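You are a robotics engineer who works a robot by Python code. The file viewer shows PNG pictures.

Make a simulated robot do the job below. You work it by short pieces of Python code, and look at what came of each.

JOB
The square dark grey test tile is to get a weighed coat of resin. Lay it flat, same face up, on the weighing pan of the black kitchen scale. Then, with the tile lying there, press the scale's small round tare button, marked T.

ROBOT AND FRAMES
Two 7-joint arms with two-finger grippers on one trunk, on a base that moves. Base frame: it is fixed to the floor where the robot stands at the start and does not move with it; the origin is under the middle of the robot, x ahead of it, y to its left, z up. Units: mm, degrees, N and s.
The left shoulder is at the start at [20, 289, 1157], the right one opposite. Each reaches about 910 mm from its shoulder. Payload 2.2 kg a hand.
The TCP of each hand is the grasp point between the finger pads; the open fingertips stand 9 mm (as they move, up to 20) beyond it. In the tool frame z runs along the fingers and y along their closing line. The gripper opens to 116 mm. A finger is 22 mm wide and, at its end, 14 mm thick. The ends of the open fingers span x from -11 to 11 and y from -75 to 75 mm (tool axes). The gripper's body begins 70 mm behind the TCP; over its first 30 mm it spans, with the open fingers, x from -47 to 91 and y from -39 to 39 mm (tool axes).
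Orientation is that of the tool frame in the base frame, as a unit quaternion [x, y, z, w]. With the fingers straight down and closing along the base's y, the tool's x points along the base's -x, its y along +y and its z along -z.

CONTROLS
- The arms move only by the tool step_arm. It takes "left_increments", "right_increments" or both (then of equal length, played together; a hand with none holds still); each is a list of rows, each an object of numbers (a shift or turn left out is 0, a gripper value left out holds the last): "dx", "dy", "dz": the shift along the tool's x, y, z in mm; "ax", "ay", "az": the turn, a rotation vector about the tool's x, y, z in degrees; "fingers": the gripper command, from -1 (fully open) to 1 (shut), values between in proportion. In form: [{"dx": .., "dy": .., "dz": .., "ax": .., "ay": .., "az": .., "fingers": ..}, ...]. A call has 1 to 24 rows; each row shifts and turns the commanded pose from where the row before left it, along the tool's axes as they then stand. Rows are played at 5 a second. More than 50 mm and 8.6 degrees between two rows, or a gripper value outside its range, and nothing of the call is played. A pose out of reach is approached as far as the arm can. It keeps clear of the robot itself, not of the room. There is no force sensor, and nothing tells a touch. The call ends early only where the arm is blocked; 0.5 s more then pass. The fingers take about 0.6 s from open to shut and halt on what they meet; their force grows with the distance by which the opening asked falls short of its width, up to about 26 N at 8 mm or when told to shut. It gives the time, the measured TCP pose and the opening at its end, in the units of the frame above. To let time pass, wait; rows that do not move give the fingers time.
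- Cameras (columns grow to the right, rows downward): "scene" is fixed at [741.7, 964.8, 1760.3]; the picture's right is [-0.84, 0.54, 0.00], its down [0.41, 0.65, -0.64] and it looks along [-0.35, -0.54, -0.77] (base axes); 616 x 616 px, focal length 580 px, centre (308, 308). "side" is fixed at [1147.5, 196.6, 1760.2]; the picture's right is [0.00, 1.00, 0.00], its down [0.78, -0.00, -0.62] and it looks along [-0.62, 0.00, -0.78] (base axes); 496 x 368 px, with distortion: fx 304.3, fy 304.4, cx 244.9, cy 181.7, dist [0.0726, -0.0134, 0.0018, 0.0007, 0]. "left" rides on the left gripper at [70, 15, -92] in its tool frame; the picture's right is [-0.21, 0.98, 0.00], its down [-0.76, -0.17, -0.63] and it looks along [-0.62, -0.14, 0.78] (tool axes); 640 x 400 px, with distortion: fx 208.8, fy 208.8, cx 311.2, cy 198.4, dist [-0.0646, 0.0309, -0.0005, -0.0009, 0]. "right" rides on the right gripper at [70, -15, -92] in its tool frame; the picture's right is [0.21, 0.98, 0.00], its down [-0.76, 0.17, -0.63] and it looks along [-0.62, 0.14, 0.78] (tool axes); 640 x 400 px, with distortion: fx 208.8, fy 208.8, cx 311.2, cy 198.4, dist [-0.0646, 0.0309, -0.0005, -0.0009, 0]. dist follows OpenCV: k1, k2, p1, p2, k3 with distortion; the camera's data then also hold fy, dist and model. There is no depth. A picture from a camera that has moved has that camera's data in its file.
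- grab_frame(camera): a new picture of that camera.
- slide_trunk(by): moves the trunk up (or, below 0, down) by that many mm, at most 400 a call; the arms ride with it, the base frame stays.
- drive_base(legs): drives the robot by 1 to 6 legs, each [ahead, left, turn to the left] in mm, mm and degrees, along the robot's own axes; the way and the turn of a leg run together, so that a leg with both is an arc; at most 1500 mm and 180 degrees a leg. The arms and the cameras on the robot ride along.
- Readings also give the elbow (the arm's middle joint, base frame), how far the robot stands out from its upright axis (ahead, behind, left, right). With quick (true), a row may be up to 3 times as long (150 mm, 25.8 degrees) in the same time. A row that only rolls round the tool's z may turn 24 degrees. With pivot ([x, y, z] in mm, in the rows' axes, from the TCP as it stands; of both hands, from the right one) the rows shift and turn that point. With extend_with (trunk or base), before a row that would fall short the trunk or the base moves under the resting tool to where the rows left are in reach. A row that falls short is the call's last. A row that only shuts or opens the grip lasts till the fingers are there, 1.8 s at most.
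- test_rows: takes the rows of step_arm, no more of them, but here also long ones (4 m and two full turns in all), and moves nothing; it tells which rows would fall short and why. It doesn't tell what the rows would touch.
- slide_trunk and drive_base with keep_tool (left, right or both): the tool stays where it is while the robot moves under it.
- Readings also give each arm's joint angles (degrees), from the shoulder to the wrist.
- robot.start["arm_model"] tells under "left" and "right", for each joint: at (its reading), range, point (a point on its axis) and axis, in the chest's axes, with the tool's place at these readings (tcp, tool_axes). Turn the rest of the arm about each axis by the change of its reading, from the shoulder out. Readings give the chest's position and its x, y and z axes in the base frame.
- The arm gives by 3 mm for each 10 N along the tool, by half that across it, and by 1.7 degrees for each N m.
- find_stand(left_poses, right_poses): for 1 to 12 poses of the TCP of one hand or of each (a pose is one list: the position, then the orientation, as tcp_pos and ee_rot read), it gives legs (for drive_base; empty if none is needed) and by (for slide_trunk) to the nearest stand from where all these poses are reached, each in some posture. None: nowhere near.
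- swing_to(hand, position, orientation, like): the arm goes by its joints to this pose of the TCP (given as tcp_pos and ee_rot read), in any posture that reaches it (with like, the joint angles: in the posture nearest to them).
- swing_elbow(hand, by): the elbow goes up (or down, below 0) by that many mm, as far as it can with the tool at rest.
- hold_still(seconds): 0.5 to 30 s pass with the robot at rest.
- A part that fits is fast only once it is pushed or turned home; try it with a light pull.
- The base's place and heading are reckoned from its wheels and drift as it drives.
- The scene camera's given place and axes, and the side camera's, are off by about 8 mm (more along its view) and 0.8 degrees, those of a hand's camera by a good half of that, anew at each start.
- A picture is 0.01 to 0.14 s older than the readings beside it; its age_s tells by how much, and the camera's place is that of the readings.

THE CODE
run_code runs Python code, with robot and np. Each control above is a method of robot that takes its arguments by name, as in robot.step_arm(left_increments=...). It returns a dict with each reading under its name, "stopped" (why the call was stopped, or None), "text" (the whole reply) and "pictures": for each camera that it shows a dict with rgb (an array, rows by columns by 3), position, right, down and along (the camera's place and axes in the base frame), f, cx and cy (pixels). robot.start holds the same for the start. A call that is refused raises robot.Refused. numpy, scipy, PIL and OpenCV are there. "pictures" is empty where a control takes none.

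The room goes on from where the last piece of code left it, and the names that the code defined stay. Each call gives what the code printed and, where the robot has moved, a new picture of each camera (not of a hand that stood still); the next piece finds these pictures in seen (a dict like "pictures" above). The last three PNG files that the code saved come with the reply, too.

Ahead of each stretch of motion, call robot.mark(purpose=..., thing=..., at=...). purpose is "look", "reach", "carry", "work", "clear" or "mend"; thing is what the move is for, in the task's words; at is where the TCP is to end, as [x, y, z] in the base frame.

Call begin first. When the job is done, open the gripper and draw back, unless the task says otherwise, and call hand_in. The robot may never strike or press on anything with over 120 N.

Request:
begin()

```text
The code runs in /workdir/runs/start0.
clock: 0.0
left_tcp_pos: [361.3, 457.0, 1050.8]
left_ee_rot: [0.0, 1.0, 0.001, 0.0]
left_finger_gap: 114.7
left_joint angles: [162.5, 3.3, -28.5, 122.3, 8.4, -40.9, -34.6]
left_elbow: [155.5, 324.7, 1494.5]
right_tcp_pos: [417.0, -390.3, 1059.1]
right_ee_rot: [0.0, 1.0, -0.001, 0.0]
right_finger_gap: 114.4
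right_joint angles: [138.4, 64.2, 50.5, 116.6, 109.5, 86.5, -135.2]
right_elbow: [155.6, -604.3, 1279.1]
trunk travel left (down, up): [-300.0, 190.0]
robot x, y, heading: [1.8, 2.5, 0.0]
stands out: [472.0, 292.0, 533.0, 688.0]
chest position: [4.2, -0.9, 1155.6]
chest axes: [[1.0, 0.0, -0.003], [0.0, 1.0, 0.001], [0.003, -0.001, 1.0]]
at 0 s; pictures: scene, right, left, side
```

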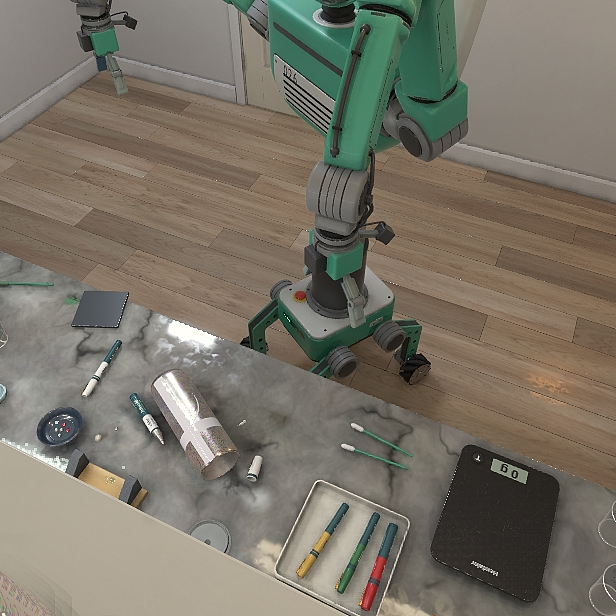

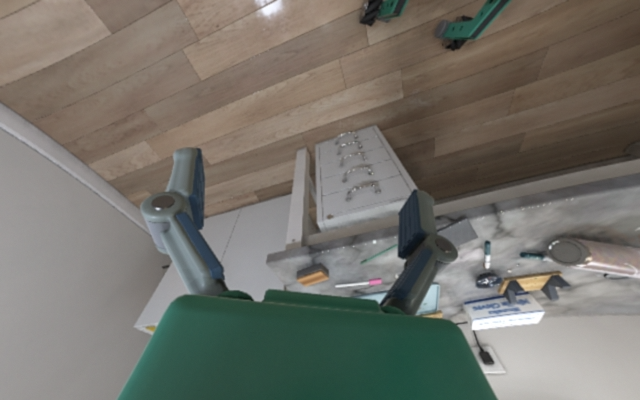

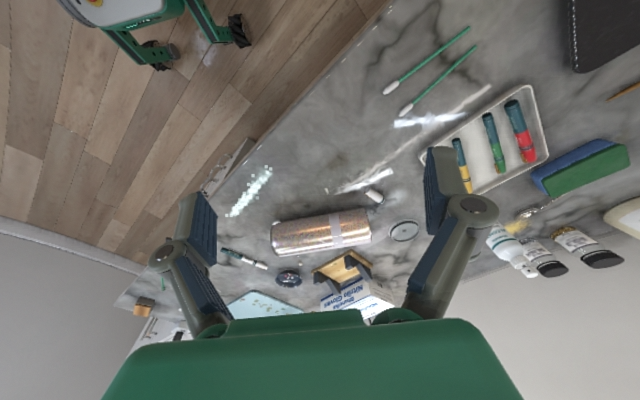

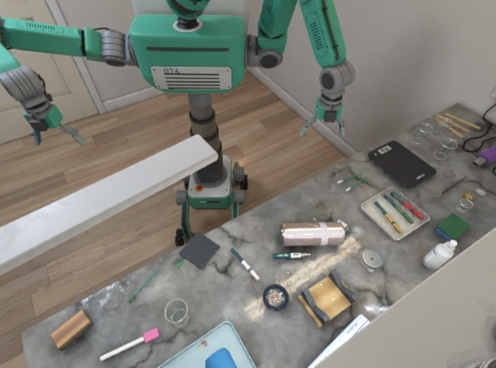

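```python
import numpy as np, cv2, json
from PIL import Image
S=robot.start
print(S.keys())
print(S['text'])
for k,p in S['pictures'].items():
    print(k,{a:(b if a!='rgb' else b.shape) for a,b in p.items()})
print(json.dumps(S['arm_model'],default=str))
def crop(p,x0,y0,x1,y1,s,name):
    im=Image.fromarray(p['rgb'][y0:y1,x0:x1]).resize(((x1-x0)*s,(y1-y0)*s),Image.BICUBIC); im.save(name)
P=S['pictures']
crop(P['scene'],50,270,170,350,8,'a.png')
crop(P['scene'],410,420,616,616,5,'b.png')
crop(P['side'],0,0,496,368,3,'c.png')
```

```text
dict_keys(['stopped', 'text', 'clock', 'left_tcp_pos', 'left_ee_rot', 'left_finger_gap', 'left_joint angles', 'left_elbow', 'right_tcp_pos', 'right_ee_rot', 'right_finger_gap', 'right_joint angles', 'right_elbow', 'trunk travel left (down, up)', 'robot x, y, heading', 'stands out', 'chest position', 'chest axes', 'pictures', 'arm_model'])
clock: 0.0
left_tcp_pos: [361.3, 457.0, 1050.8]
left_ee_rot: [0.0, 1.0, 0.001, 0.0]
left_finger_gap: 114.7
left_joint angles: [162.5, 3.3, -28.5, 122.3, 8.4, -40.9, -34.6]
left_elbow: [155.5, 324.7, 1494.5]
right_tcp_pos: [417.0, -390.3, 1059.1]
right_ee_rot: [0.0, 1.0, -0.001, 0.0]
right_finger_gap: 114.4
right_joint angles: [138.4, 64.2, 50.5, 116.6, 109.5, 86.5, -135.2]
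right_elbow: [155.6, -604.3, 1279.1]
trunk travel left (down, up): [-300.0, 190.0]
robot x, y, heading: [1.8, 2.5, 0.0]
stands out: [472.0, 292.0, 533.0, 688.0]
chest position: [4.2, -0.9, 1155.6]
chest axes: [[1.0, 0.0, -0.003], [0.0, 1.0, 0.001], [0.003, -0.001, 1.0]]
scene {'position': array([ 741.7,  964.8, 1760.3]), 'right': array([-0.8418,  0.5398,  0.    ]), 'down': array([ 0.4141,  0.6457, -0.6416]), 'along': array([-0.3463, -0.54  , -0.7671]), 'f': 580.3, 'cx': 308.0, 'cy': 308.0, 'age_s': 0.053, 'rgb': (616, 616, 3)}
right {'position': array([ 346.8, -406.4, 1150.8]), 'right': array([-2.141e-01,  9.768e-01,  6.000e-04]), 'down': array([0.7573, 0.1655, 0.6317]), 'along': array([ 0.617 ,  0.1357, -0.7752]), 'f': 208.8, 'cx': 311.2, 'cy': 198.4, 'fy': 208.8, 'dist': array([-0.0646,  0.0309, -0.0005, -0.0009,  0.    ]), 'model': 'radial', 'age_s': 0.046, 'rgb': (400, 640, 3)}
left {'position': array([ 292.6,  474. , 1142.5]), 'right': array([ 0.2132,  0.977 , -0.0013]), 'down': array([ 0.7581, -0.1646,  0.6309]), 'along': array([ 0.6162, -0.1355, -0.7758]), 'f': 208.8, 'cx': 311.2, 'cy': 198.4, 'fy': 208.8, 'dist': array([-0.0646,  0.0309, -0.0005, -0.0009,  0.    ]), 'model': 'radial', 'age_s': 0.055, 'rgb': (400, 640, 3)}
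side {'position': array([1147.5,  196.6, 1760.2]), 'right': array([0.0022, 1.    , 0.    ]), 'down': array([ 0.7822, -0.0017, -0.623 ]), 'along': array([-0.623 ,  0.0014, -0.7822]), 'f': 304.3, 'cx': 244.9, 'cy': 181.7, 'fy': 304.4, 'dist': array([ 0.0726, -0.0134,  0.0018,  0.0007,  0.    ]), 'model': 'radial', 'age_s': 0.038, 'rgb': (368, 496, 3)}
{"left": {"at": [162.49, 3.35, -28.51, 122.33, 8.42, -40.87, -34.59], "range": [[-66.0, 170.0], [-23.0, 147.0], [-147.0, 147.0], [2.0, 144.0], [-164.0, 164.0], [-115.0, 115.0], [-172.0, 172.0]], "point": [[16.5, 216.7, 0.9], [16.5, 289.7, 0.8], [49.0, 296.2, 104.9], [150.8, 326.2, 338.6], [230.9, 375.6, 277.9], [354.9, 460.2, 105.7], [355.2, 460.2, 50.7]], "axis": [[0.0, -1.0, 0.001], [-0.9545, 0.0003, 0.2981], [-0.2976, -0.0593, -0.9529], [-0.4709, 0.8773, 0.0924], [-0.5426, -0.3706, 0.7538], [0.5676, -0.8233, 0.0038], [-0.0052, 0.0011, 1.0]], "slides": [false, false, false, false, false, false, false], "tcp": [356.0, 460.0, -101.9], "tool_axes": [[-1.0, 0.0, -0.0052], [0.0, 1.0, -0.0011], [0.0052, -0.0011, -1.0]]}, "right": {"at": [138.35, 64.19, 50.54, 116.58, 109.47, 86.55, -135.17], "range": [[-66.0, 170.0], [-23.0, 147.0], [-147.0, 147.0], [2.0, 144.0], [-164.0, 164.0], [-115.0, 115.0], [-172.0, 172.0]], "point": [[16.5, -214.5, 1.3], [16.5, -287.5, 1.4], [48.0, -385.7, 37.1], [150.8, -604.5, 123.5], [248.1, -549.4, 127.9], [410.0, -388.7, 114.8], [410.3, -388.8, 59.8]], "axis": [[0.0, -1.0, 0.001], [0.7492, -0.0006, -0.6623], [0.2883, -0.9, 0.327], [-0.1994, 0.2776, 0.9398], [0.7086, 0.7033, -0.0573], [-0.7046, 0.7096, -0.0045], [0.0052, -0.0011, -1.0]], "slides": [false, false, false, false, false, false, false], "tcp": [411.1, -388.9, -92.8], "tool_axes": [[-1.0, 0.0005, -0.0052], [0.0006, 1.0, -0.0011], [0.0052, -0.0011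, -1.0]]}}
at 0 s; pictures: a.png, b.png, c.png
```

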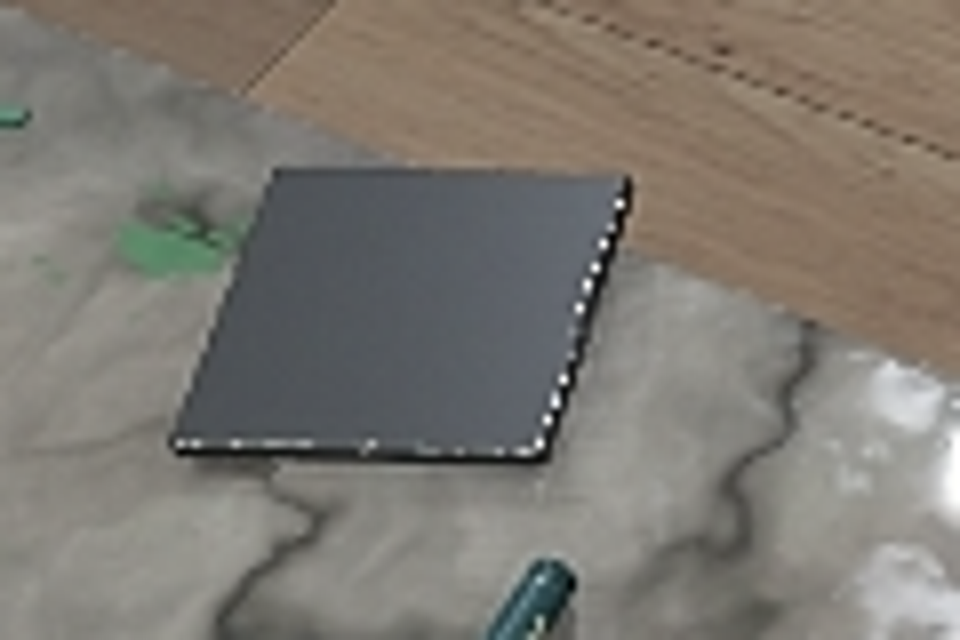

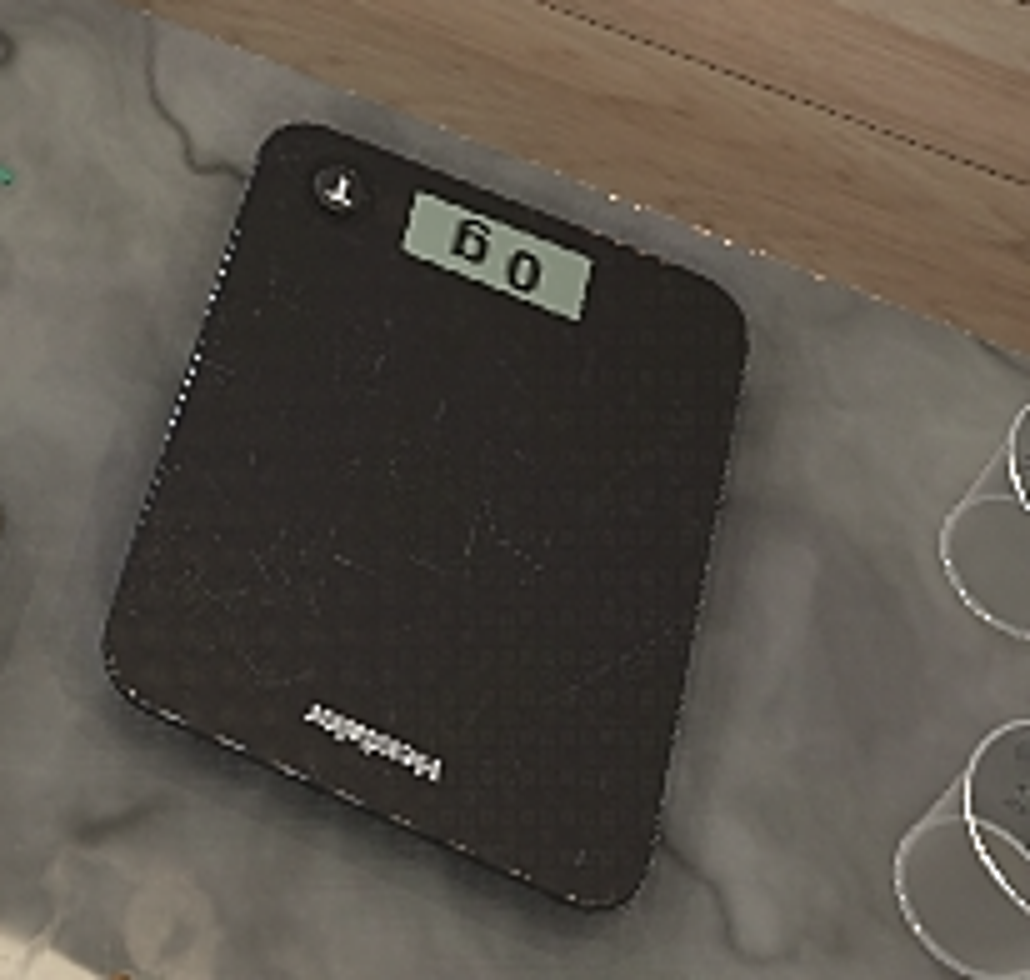

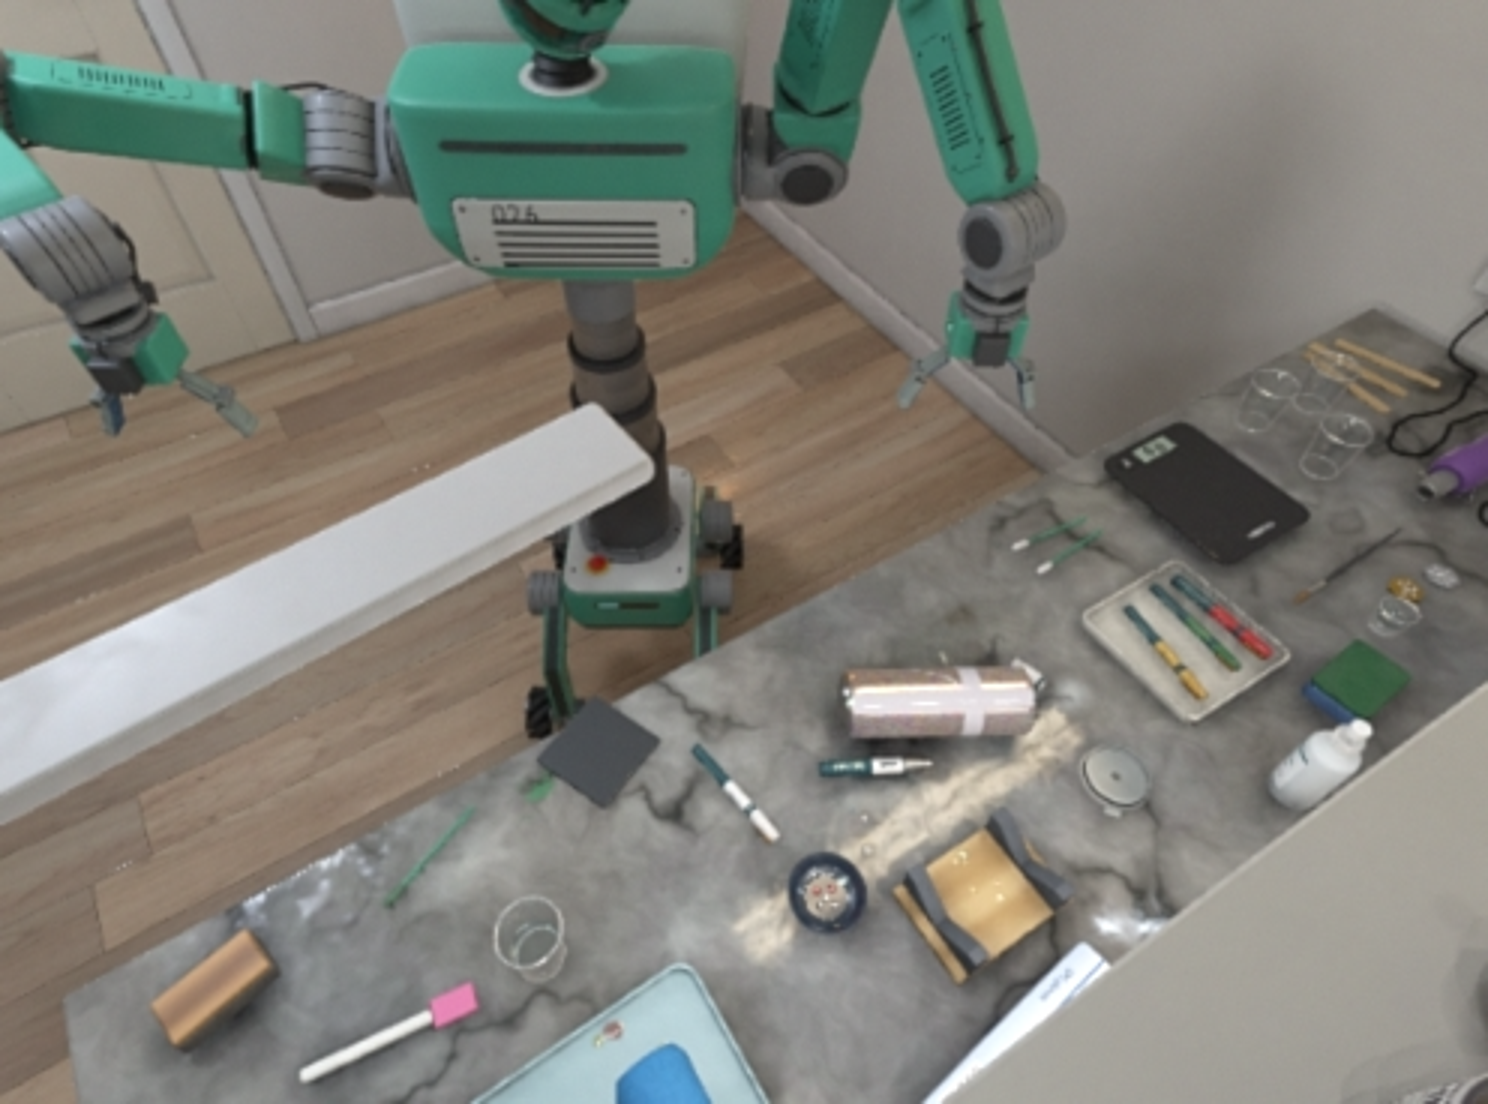

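```python
from scipy.spatial.transform import Rotation as Rot
def ray(p,u,v):
    f=p['f'];fy=p.get('fy',f)
    if 'dist' in p and p['dist'] is not None:
        K=np.array([[f,0,p['cx']],[0,fy,p['cy']],[0,0,1.]])
        x,y=cv2.undistortPointsIter(np.array([[[u,v]]],float),K,np.array(p['dist'],float),None,None,(3,100,1e-9))[0,0]
    else:
        x=(u-p['cx'])/f;y=(v-p['cy'])/fy
    d=np.array(p['right'])*x+np.array(p['down'])*y+np.array(p['along'])
    return np.array(p['position'],float),d/np.linalg.norm(d)
def onz(p,u,v,z):
    o,d=ray(p,u,v);return o+d*(z-o[2])/d[2]
def tri(obs):
    A=np.zeros((3,3));b=np.zeros(3);R=[]
    for p,u,v in obs:
        o,d=ray(p,u,v);M=np.eye(3)-np.outer(d,d);A+=M;b+=M@o;R.append((o,M))
    X=np.linalg.solve(A,b);return X,[round(float(np.linalg.norm(M@(X-o))),1) for o,M in R]
def proj(p,X):
    X=np.atleast_2d(X)-np.array(p['position'])
    c=np.c_[X@p['right'],X@p['down'],X@p['along']]
    K=np.array([[p['f'],0,p['cx']],[0,p.get('fy',p['f']),p['cy']],[0,0,1.]])
    d=np.array(p['dist'],float) if 'dist' in p else np.zeros(5)
    return cv2.projectPoints(c,np.zeros(3),np.zeros(3),K,d)[0][:,0]
np.set_printoptions(precision=1,suppress=True)
sc=[(84.6,291.2),(128.5,292),(117.9,326.4),(71.4,325.1)]
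sd=[(537/3,759/3),(598/3,697/3),(660/3,741/3),(604/3,806/3)]
T=[]
for a,b in zip(sc,sd):
    X,e=tri([(P['scene'],a[0]-.5,a[1]-.5),(P['side'],b[0]-.5,b[1]-.5)]);T.append(X);print(X,e)
T=np.array(T);print([np.linalg.norm(T[i]-T[(i+1)%4]) for i in range(4)])
print('button',tri([(P['scene'],410+341/5-.5,420+190/5-.5),(P['side'],1126/3-.5,463/3-.5)]))
print('disp',tri([(P['scene'],410+497/5-.5,420+256/5-.5),(P['side'],1154/3-.5,448/3-.5)]))
print('logo',tri([(P['scene'],410+374/5-.5,420+742/5-.5),(P['side'],1260/3-.5,528/3-.5)]))
crop(P['side'],160,215,240,285,12,'a.png')
crop(P['right'],360,160,640,340,5,'b.png')
crop(P['left'],0,0,640,400,2,'c.png')
```

```text
[694.1 -23.8 801.6] [5.3, 5.3]
[615.6  36.3 804.9] [2.8, 2.8]
[669.8 111.7 800.2] [2.7, 2.7]
[749.4  56.3 802.9] [4.9, 4.9]
[np.float64(98.85944118461198), np.float64(92.95009981360619), np.float64(96.9538174315578), np.float64(97.30338069092598)]
button (array([249.2, 745.9, 817.7]), [1.4, 1.4])
disp (array([220.4, 792.5, 817.4]), [1.8, 1.8])
logo (array([367.5, 886.4, 817. ]), [1.6, 1.6])
at 0 s; pictures: a.png, b.png, c.png
```

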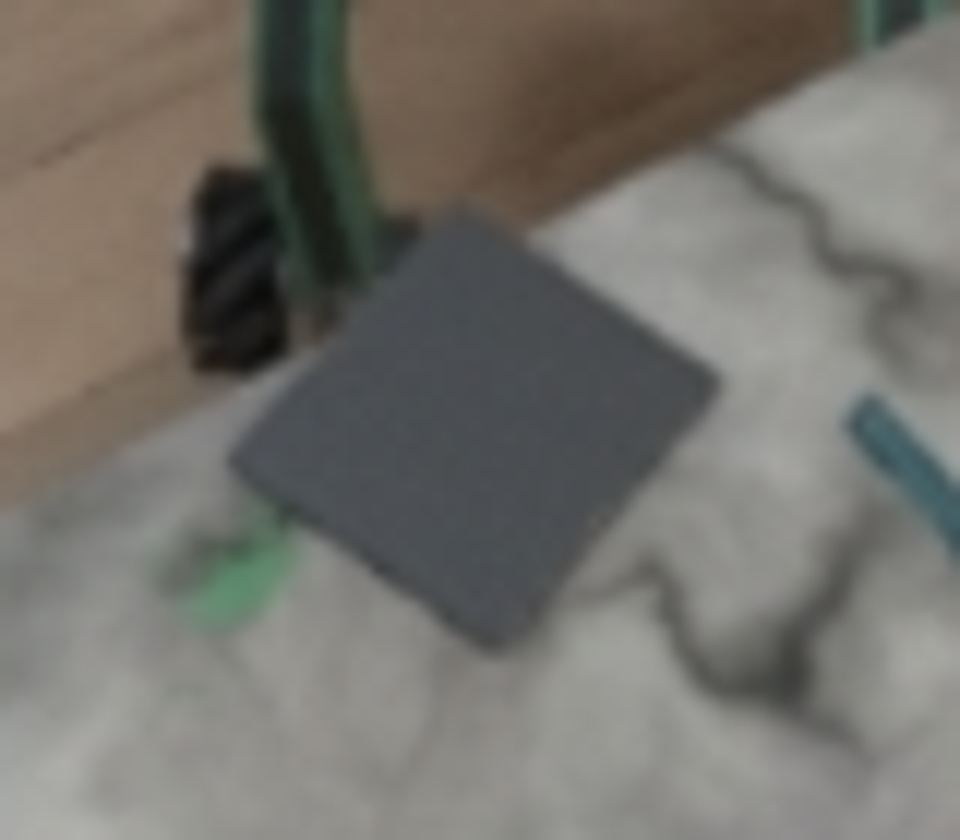

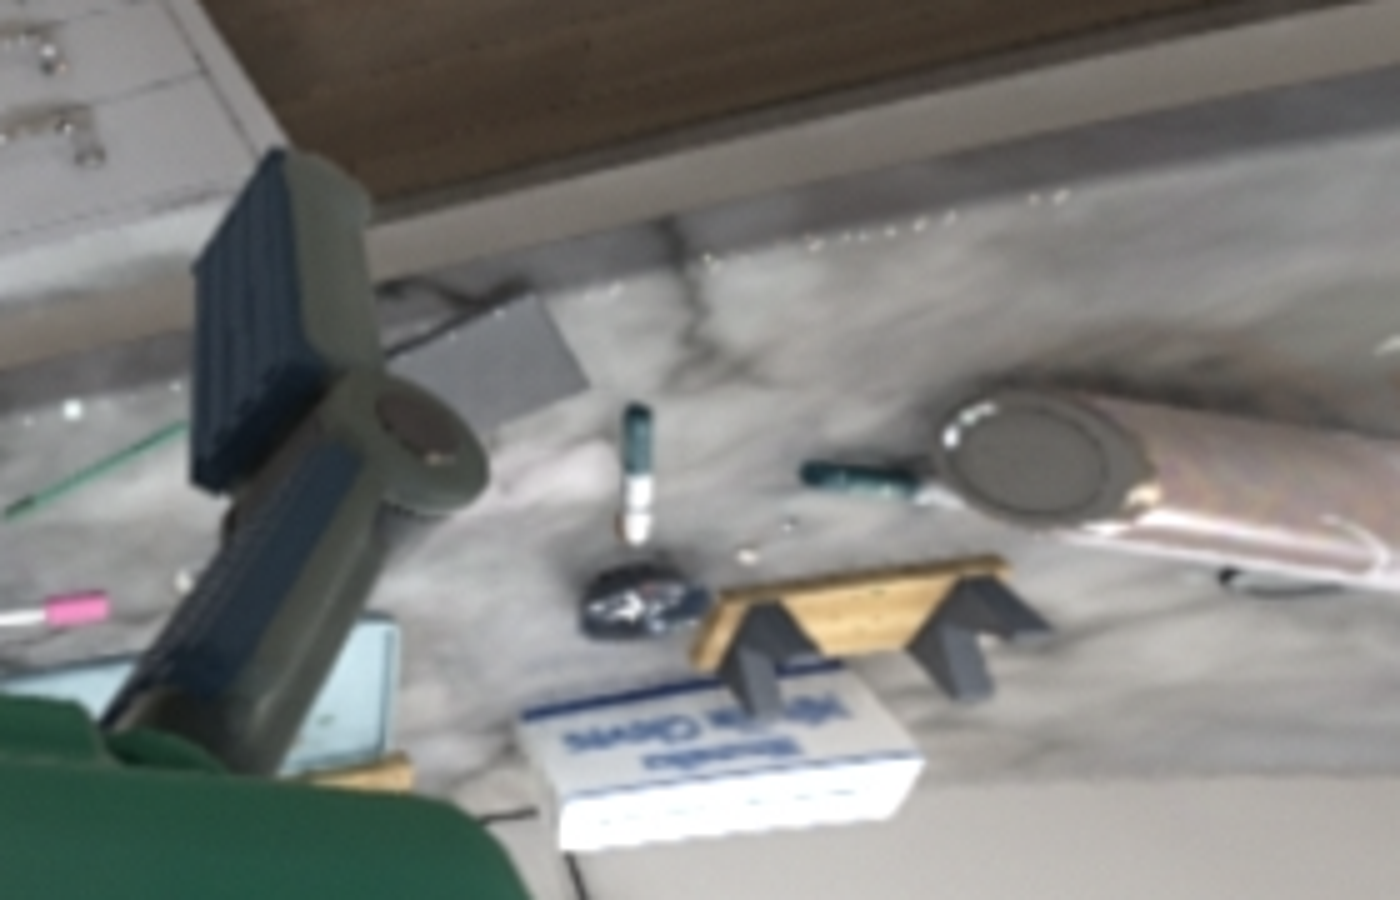

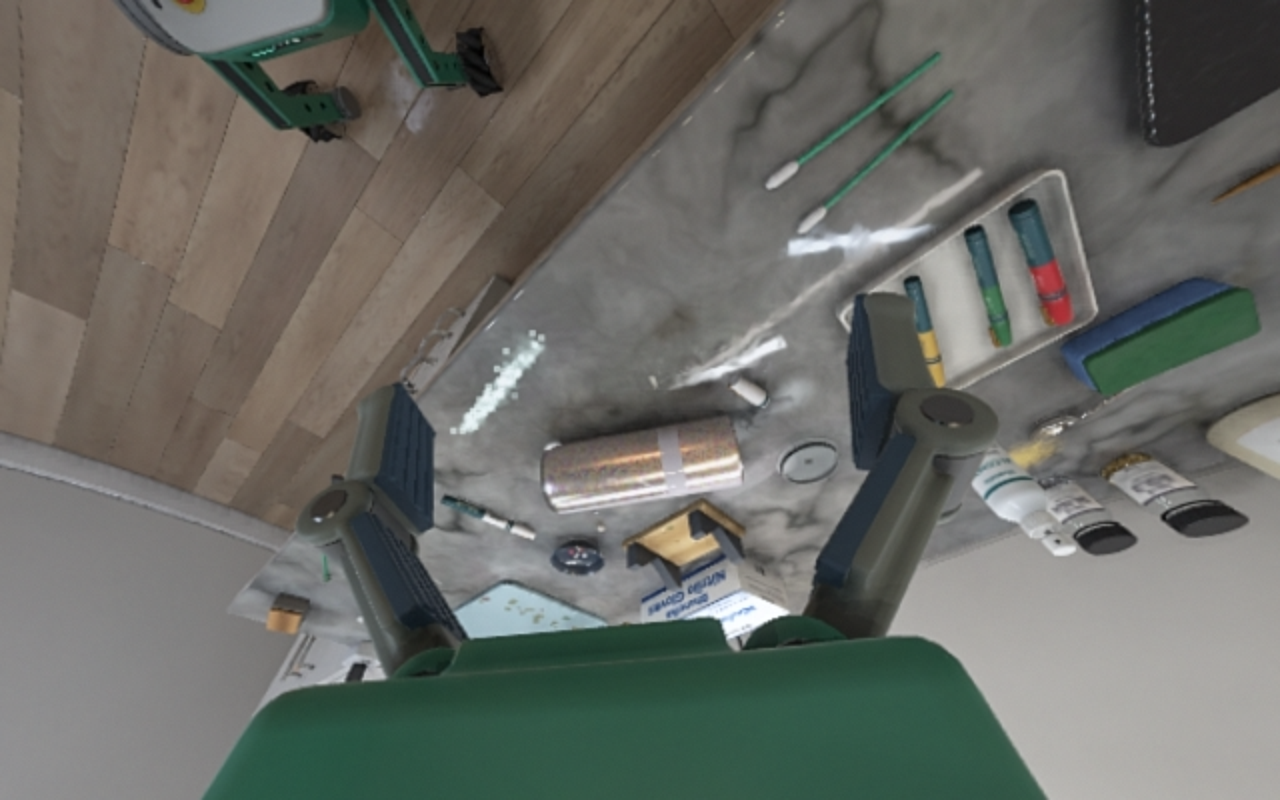

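```python
for u,v in [(50,270.8),(80,281.7),(150,310),(440,426),(533,459.5),(616,490)]:
    print('edge',onz(P['scene'],u-.5,v-.5,797))
for u,v in [(255,150),(300,120),(745,310),(640,890),(590,910),(105,660),(130,700)]:
    print('scale',onz(P['scene'],410+u/5-.5,420+v/5-.5,817))
print('tile scene',[onz(P['scene'],a-.5,b-.5,802) for a,b in sc])
print('tile side',[onz(P['side'],a-.5,b-.5,802) for a,b in sd])
def Rdown(psi):
    return Rot.from_euler('z',psi,degrees=True)*Rot.from_quat([0,1,0,0])
def pose(p,psi): return [float(x) for x in p]+[float(x) for x in Rdown(psi).as_quat()]
poses=[pose([682,45,810],-36.5),pose([682,45,900],-36.5),pose([310,850,830],32.6),pose([310,850,920],32.6),pose([249,746,835],32.6)]
r=robot.find_stand(left_poses=poses);print(r['text'])
# top view mosaic
def topview(p,x0,x1,y0,y1,z,s):
    xs=np.arange(x1,x0,-1/s);ys=np.arange(y1,y0,-1/s)
    Y,X=np.meshgrid(ys,xs)
    uv=proj(p,np.c_[X.ravel(),Y.ravel(),np.full(X.size,z)]).astype(np.float32).reshape(X.shape+(2,))
    return cv2.remap(p['rgb'],uv[...,0],uv[...,1],cv2.INTER_CUBIC)
Image.fromarray(topview(P['scene'],100,1000,-200,1100,800,1)).save('a.png')
Image.fromarray(topview(P['side'],100,1000,-200,1100,800,1)).save('b.png')
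```

```text
edge [ 744.1 -127.3  797. ]
edge [697.3 -57.2 797. ]
edge [597.2 105.5 797. ]
edge [255.  656.7 797. ]
edge [159.8 796.5 797. ]
edge [ 81.9 913.  797. ]
scale [265.2 719.  817. ]
scale [243.9 718.9 817. ]
scale [165.4 852.7 817. ]
scale [331.6 961.  817. ]
scale [348.3 956.8 817. ]
scale [422.9 823.6 817. ]
scale [424.2 837.  817. ]
tile scene [array([698.3, -18.5, 802. ]), array([617.6,  36. , 802. ]), array([672.2, 115.5, 802. ]), array([753.3,  59.4, 802. ])]
tile side [array([689. , -26.5, 802. ]), array([611.1,  34.4, 802. ]), array([668. , 110.5, 802. ]), array([744.3,  53.7, 802. ])]
legs: [[225.0, 75.0, 0.0]]
by: 0.0
at 0 s; pictures: scene, side, a.png, b.png
```

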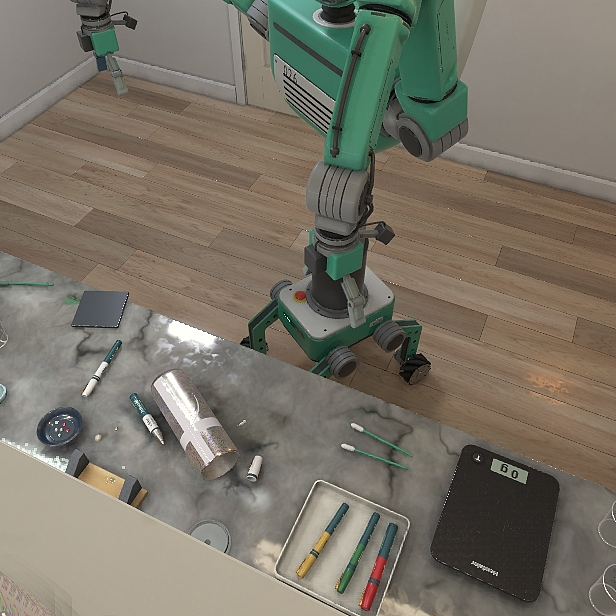

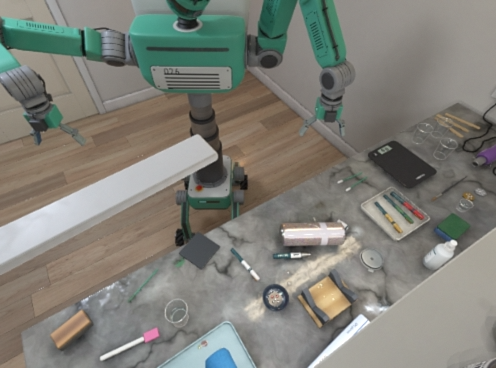

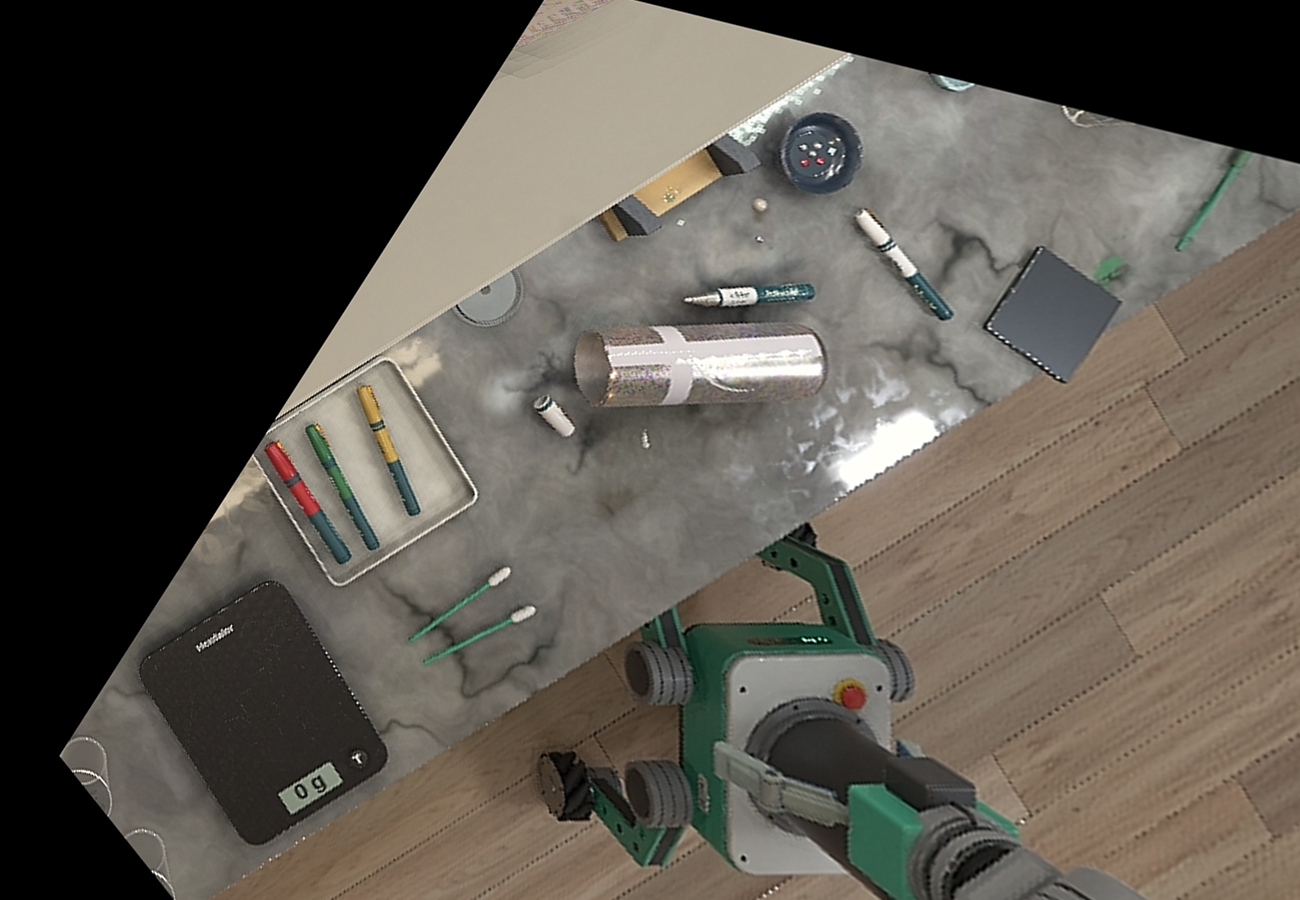

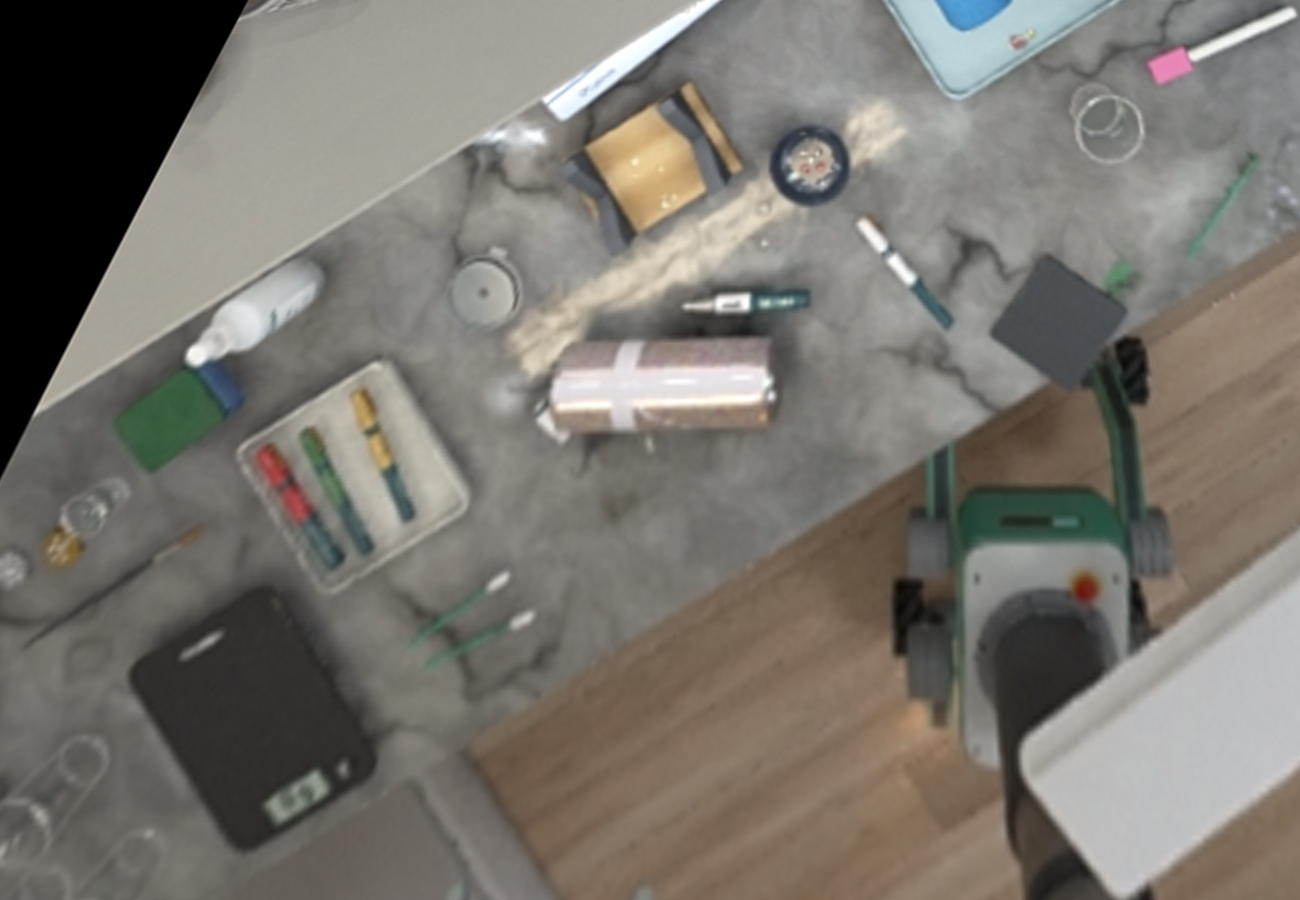

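```python
from scipy.optimize import least_squares
AM=S['arm_model']['left']
def fk(q,chest=np.array([4.2,-.9,1155.6]),Rc=np.eye(3)):
    R=np.eye(3);t=np.zeros(3);pts=[]
    for i in range(7):
        a=np.array(AM['axis'][i]);a/=np.linalg.norm(a);p=np.array(AM['point'][i])
        pts.append(Rc@(R@p+t)+chest)
        Ri=Rot.from_rotvec(a*np.radians(q[i]-AM['at'][i])).as_matrix()
        t=R@(p-Ri@p)+t;R=R@Ri
    return Rc@(R@np.array(AM['tcp'])+t)+chest,Rc@R@np.array(AM['tool_axes']).T,pts
rng_=np.array(AM['range'])
def ik(p,R,q0,chest):
    def f(q):
        x,r,_=fk(q,chest)
        return np.r_[x-p,300*Rot.from_matrix(r@R.as_matrix().T).as_rotvec(),0.01*(q-q0)]
    s=least_squares(f,np.clip(q0,rng_[:,0]+3.1,rng_[:,1]-3.1),bounds=(rng_[:,0]+3,rng_[:,1]-3))
    return s.x,np.linalg.norm(s.fun[:6])
for b in [(120,0),(150,30),(225,75)]:
    ch=np.array([4.2+b[0],-.9+b[1],1155.6]);q=np.array(AM['at']);print(b)
    for p,psi in [([682,45,900],-36.5),([682,45,810],-36.5),([480,450,950],0),([310,850,900],32.6),([310,850,830],32.6),([249,746,835],32.6)]:
        q,e=ik(np.array(p),Rdown(psi),q,ch);print('  ',p,q,round(e,1),fk(q,ch)[2][3])
print(onz(P['side'],458,103,797))
```

```text
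(120, 0)
   [682, 45, 900] [122.9 -20.   13.8  74.4  -1.6 -46.5 -11.2] 0.0 [ 441.8  157.4 1316.3]
   [682, 45, 810] [111.3 -20.   12.7  69.9  -7.4 -40.5  -7.8] 0.0 [ 467.9  157.9 1252.7]
   [480, 450, 950] [152.6  15.  -21.  125.8  -7.4 -23.7 -18.6] 0.0 [ 326.5  394.1 1452.8]
   [310, 850, 900] [159.   55.7 -60.   76.7  -6.2 -45.4 -36.6] 0.0 [ 220.4  604.8 1321.5]
   [310, 850, 830] [152.4  63.2 -53.6  73.6  -8.8 -40.4 -35. ] 0.0 [ 222.6  625.1 1273.5]
   [249, 746, 835] [164.8  53.1 -68.5 103.4  -6.4 -22.2 -38.8] 0.0 [ 202.5  597.4 1342. ]
(150, 30)
   [682, 45, 900] [124.6 -20.   20.3  78.5  -8.5 -44.5  -2.8] 0.0 [ 465.2  184.2 1325.6]
   [682, 45, 810] [112.7 -20.   19.3  74.2 -16.7 -38.8   2.3] 0.0 [ 494.1  184.7 1260.7]
   [480, 450, 950] [156.   15.2 -18.3 133.3 -17.3 -20.   -6.7] 0.0 [ 339.   424.2 1463.1]
   [310, 850, 900] [167.   52.7 -66.3  87.   -9.7 -39.8 -35.8] 0.0 [ 226.8  626.1 1345.9]
   [310, 850, 830] [162.   60.7 -62.2  84.1 -11.8 -34.3 -34.3] 0.0 [ 231.8  650.  1297.9]
   [249, 746, 835] [167.   51.  -73.5 110.9  -0.6 -16.9 -46.5] 0.0 [ 225.1  620.6 1355. ]
(225, 75)
   [682, 45, 900] [128.6 -20.   31.9  89.2 -21.  -39.9  14.8] 0.0 [ 524.6  224.  1346.5]
   [682, 45, 810] [115.2 -20.   30.6  85.2 -35.2 -35.4  24.3] 0.0 [ 561.3  224.4 1276.6]
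   [480, 450, 950] [107.4  85.3  72.  141.  -85.7 -89.6  55.4] 36.3 [ 305.1  724.2 1164.8]
   [310, 850, 900] [ 97.1 131.   81.2 101.3 -95.3 -87.7   3.3] 0.0 [  32.5  658.7 1124.3]
   [310, 850, 830] [100.3 130.1  69.6  98.5 -98.7 -78.9   3.1] 0.0 [  39.1  661.  1106.8]
   [249, 746, 835] [ 86.4 144.   70.3 121.2 -99.3 -70.   11. ] 0.0 [ -31.6  601.6 1162.1]
[-111.  1240.9  797. ]
at 0 s; pictures: none, as the robot has not moved
```

```python
from scipy.spatial.transform import Slerp
from scipy.interpolate import CubicSpline, PchipInterpolator
def cur(r): return np.array(r['left_tcp_pos'],float),Rot.from_quat(r['left_ee_rot'])
def rows_from(p0,R0,poses,fing=None):
    rows=[];p,R=p0,R0
    for i,(q,Q) in enumerate(poses):
        d=R.inv().apply(q-p);a=np.degrees((R.inv()*Q).as_rotvec())
        row=dict(dx=float(d[0]),dy=float(d[1]),dz=float(d[2]),ax=float(a[0]),ay=float(a[1]),az=float(a[2]))
        if fing is not None:
            f=fing[i] if hasattr(fing,'__len__') else fing
            if f is not None: row['fingers']=float(f)
        rows.append(row);p,R=q,Q
    return rows
def ease(n,a=0.25):
    t=np.linspace(0,1,2001);v=np.clip(np.minimum(t,1-t)/a,0,1);v=0.15+0.85*np.sin(v*np.pi/2);s=np.cumsum(v);s=(s-s[0])/(s[-1]-s[0])
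    return np.interp(np.arange(1,n+1)/n,t,s)
def path(pts,R0,R1,n,rs=(0,1)):
    pts=np.array(pts,float);L=np.r_[0,np.cumsum(np.linalg.norm(np.diff(pts,axis=0),axis=1))];L/=L[-1]
    c=PchipInterpolator(L,pts,axis=0);u=np.linspace(0,1,1001);X=c(u);A=np.r_[0,np.cumsum(np.linalg.norm(np.diff(X,axis=0),axis=1))];A/=A[-1]
    sl=Slerp([0,1],Rot.concatenate([R0,R1]))
    return [(c(np.interp(s,A,u)),sl(float(np.clip((s-rs[0])/(rs[1]-rs[0]),0,1)))) for s in ease(n)]
robot.mark(purpose='reach',thing='dark grey test tile',at=[682,45,895])
r=robot.drive_base(legs=[[120,0,0]]);print(r['text'])
p0,R0=cur(r)
ps=path([p0,[600,215,1000],[682,45,895]],R0,Rdown(-36.5),14)
rows=rows_from(p0,R0,ps)
t=robot.test_rows(left_increments=rows);print(t['text'])
```

```text
clock: 1.8
left_tcp_pos: [479.4, 457.8, 1051.3]
left_ee_rot: [0.001, 1.0, 0.001, -0.001]
left_finger_gap: 114.7
left_joint angles: [162.5, 3.3, -28.5, 122.4, 8.4, -40.9, -34.6]
left_elbow: [274.0, 322.0, 1492.9]
right_tcp_pos: [533.5, -391.0, 1058.6]
right_ee_rot: [0.0, 1.0, 0.0, -0.001]
right_finger_gap: 114.4
right_joint angles: [138.3, 64.2, 50.5, 116.6, 109.5, 86.5, -135.2]
right_elbow: [271.8, -604.5, 1277.5]
trunk travel left (down, up): [-300.0, 190.0]
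robot x, y, heading: [116.6, 0.3, 0.1]
stands out: [472.0, 310.0, 533.0, 688.0]
chest position: [121.8, -0.7, 1155.7]
chest axes: [[1.0, -0.0012, -0.0026], [0.0012, 1.0, 0.001], [0.0026, -0.001, 1.0]]
every row is in reach
at 2 s; pictures: scene, right, left, side
```

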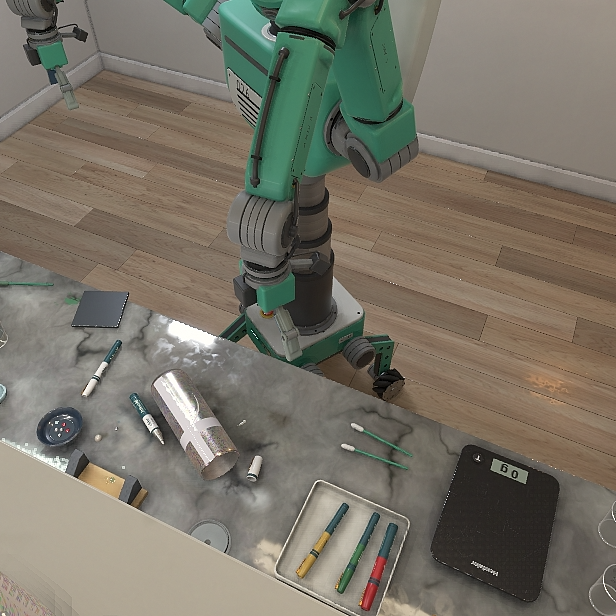

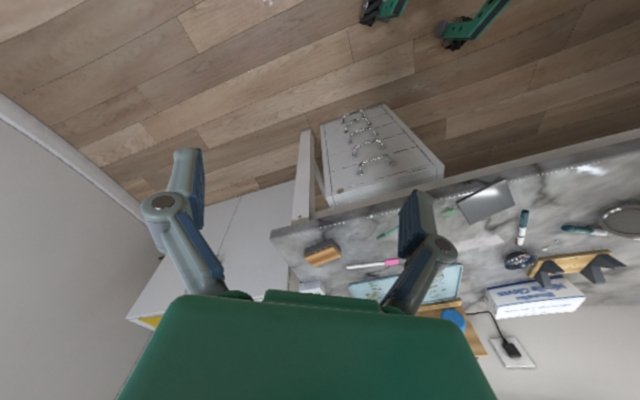

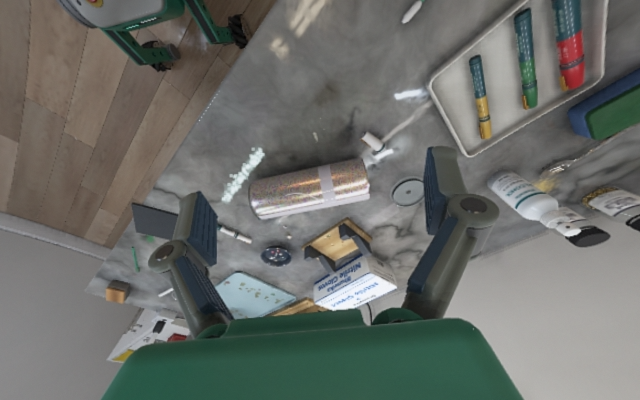

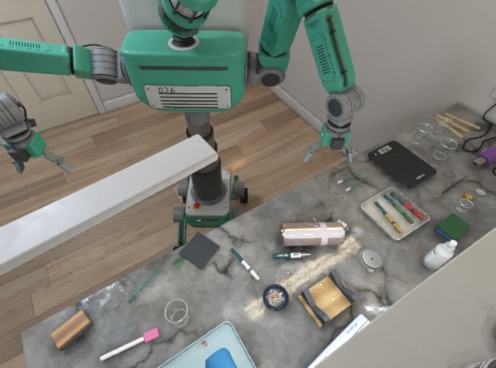

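```python
V={'s0':S['pictures'],'s1':dict(seen)};RD={'s0':S,'s1':r}
robot.mark(purpose='reach',thing='dark grey test tile',at=[682,45,895])
r=robot.step_arm(left_increments=rows);print(r['text'])
cmd=ps[-1]
```

```text
clock: 5.7
left_tcp_pos: [683.6, 45.3, 898.5]
left_ee_rot: [0.312, 0.95, 0.001, 0.0]
left_finger_gap: 114.7
left_joint angles: [122.1, -15.2, 19.6, 75.1, -12.0, -46.5, -4.8]
left_elbow: [446.9, 181.6, 1316.7]
right_tcp_pos: [534.0, -391.1, 1058.5]
right_ee_rot: [0.0, 1.0, 0.0, -0.001]
right_finger_gap: 114.4
right_joint angles: [138.5, 64.0, 50.6, 116.9, 109.6, 86.6, -134.8]
right_elbow: [274.8, -605.3, 1279.3]
left joints allow a turn about the tool's z of: [190.0, -30.0]
trunk travel left (down, up): [-300.0, 190.0]
robot x, y, heading: [116.6, 0.3, 0.1]
stands out: [624.0, 310.0, 356.0, 690.0]
chest position: [122.8, -3.1, 1155.7]
chest axes: [[1.0, -0.0013, -0.0041], [0.0013, 1.0, 0.003], [0.0041, -0.003, 1.0]]
at 6 s; pictures: scene, left, side
```

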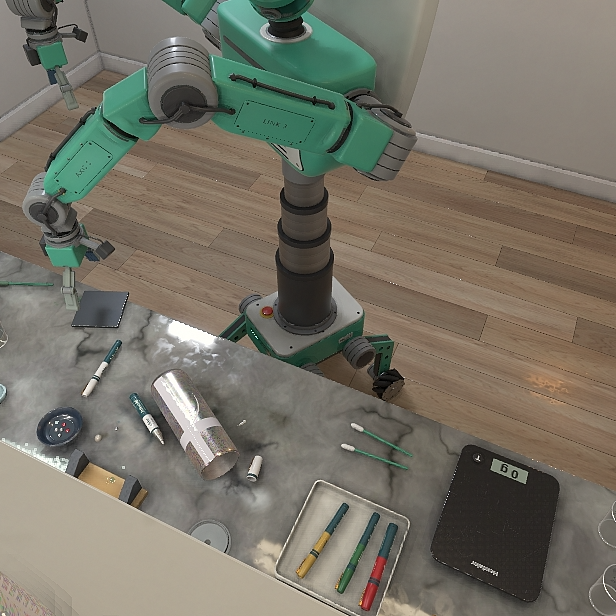

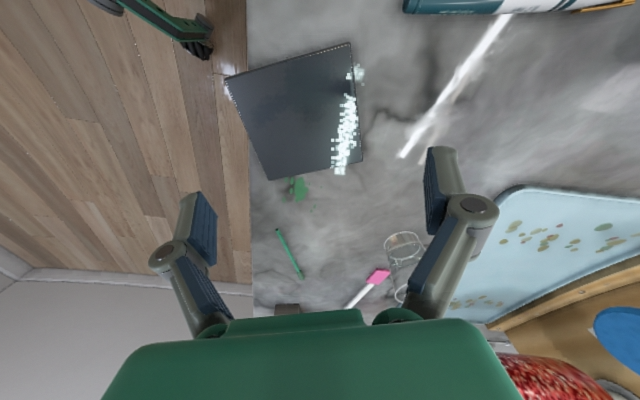

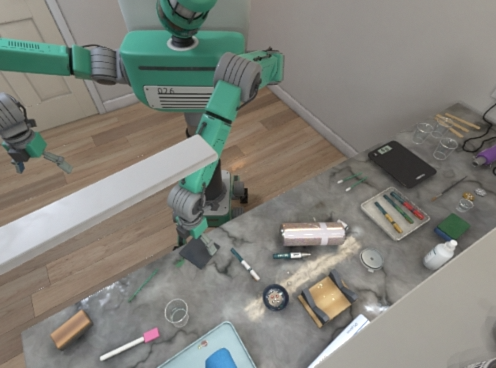

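```python
V['s2']=dict(seen);RD['s2']=r
L=seen['left'];print({a:b for a,b in L.items() if a!='rgb'})
crop(L,210,30,380,200,7,'a.png')
crop(L,140,170,260,290,8,'b.png')
crop(L,400,130,520,250,8,'c.png')
```

```text
{'position': array([636.1,  99.8, 988.6]), 'right': array([ 0.8,  0.7, -0. ]), 'down': array([ 0.5, -0.6,  0.6]), 'along': array([ 0.4, -0.5, -0.8]), 'f': 208.8, 'cx': 311.2, 'cy': 198.4, 'fy': 208.8, 'dist': array([-0.1,  0. , -0. , -0. ,  0. ]), 'model': 'radial', 'age_s': 0.043}
at 6 s; pictures: a.png, b.png, c.png
```

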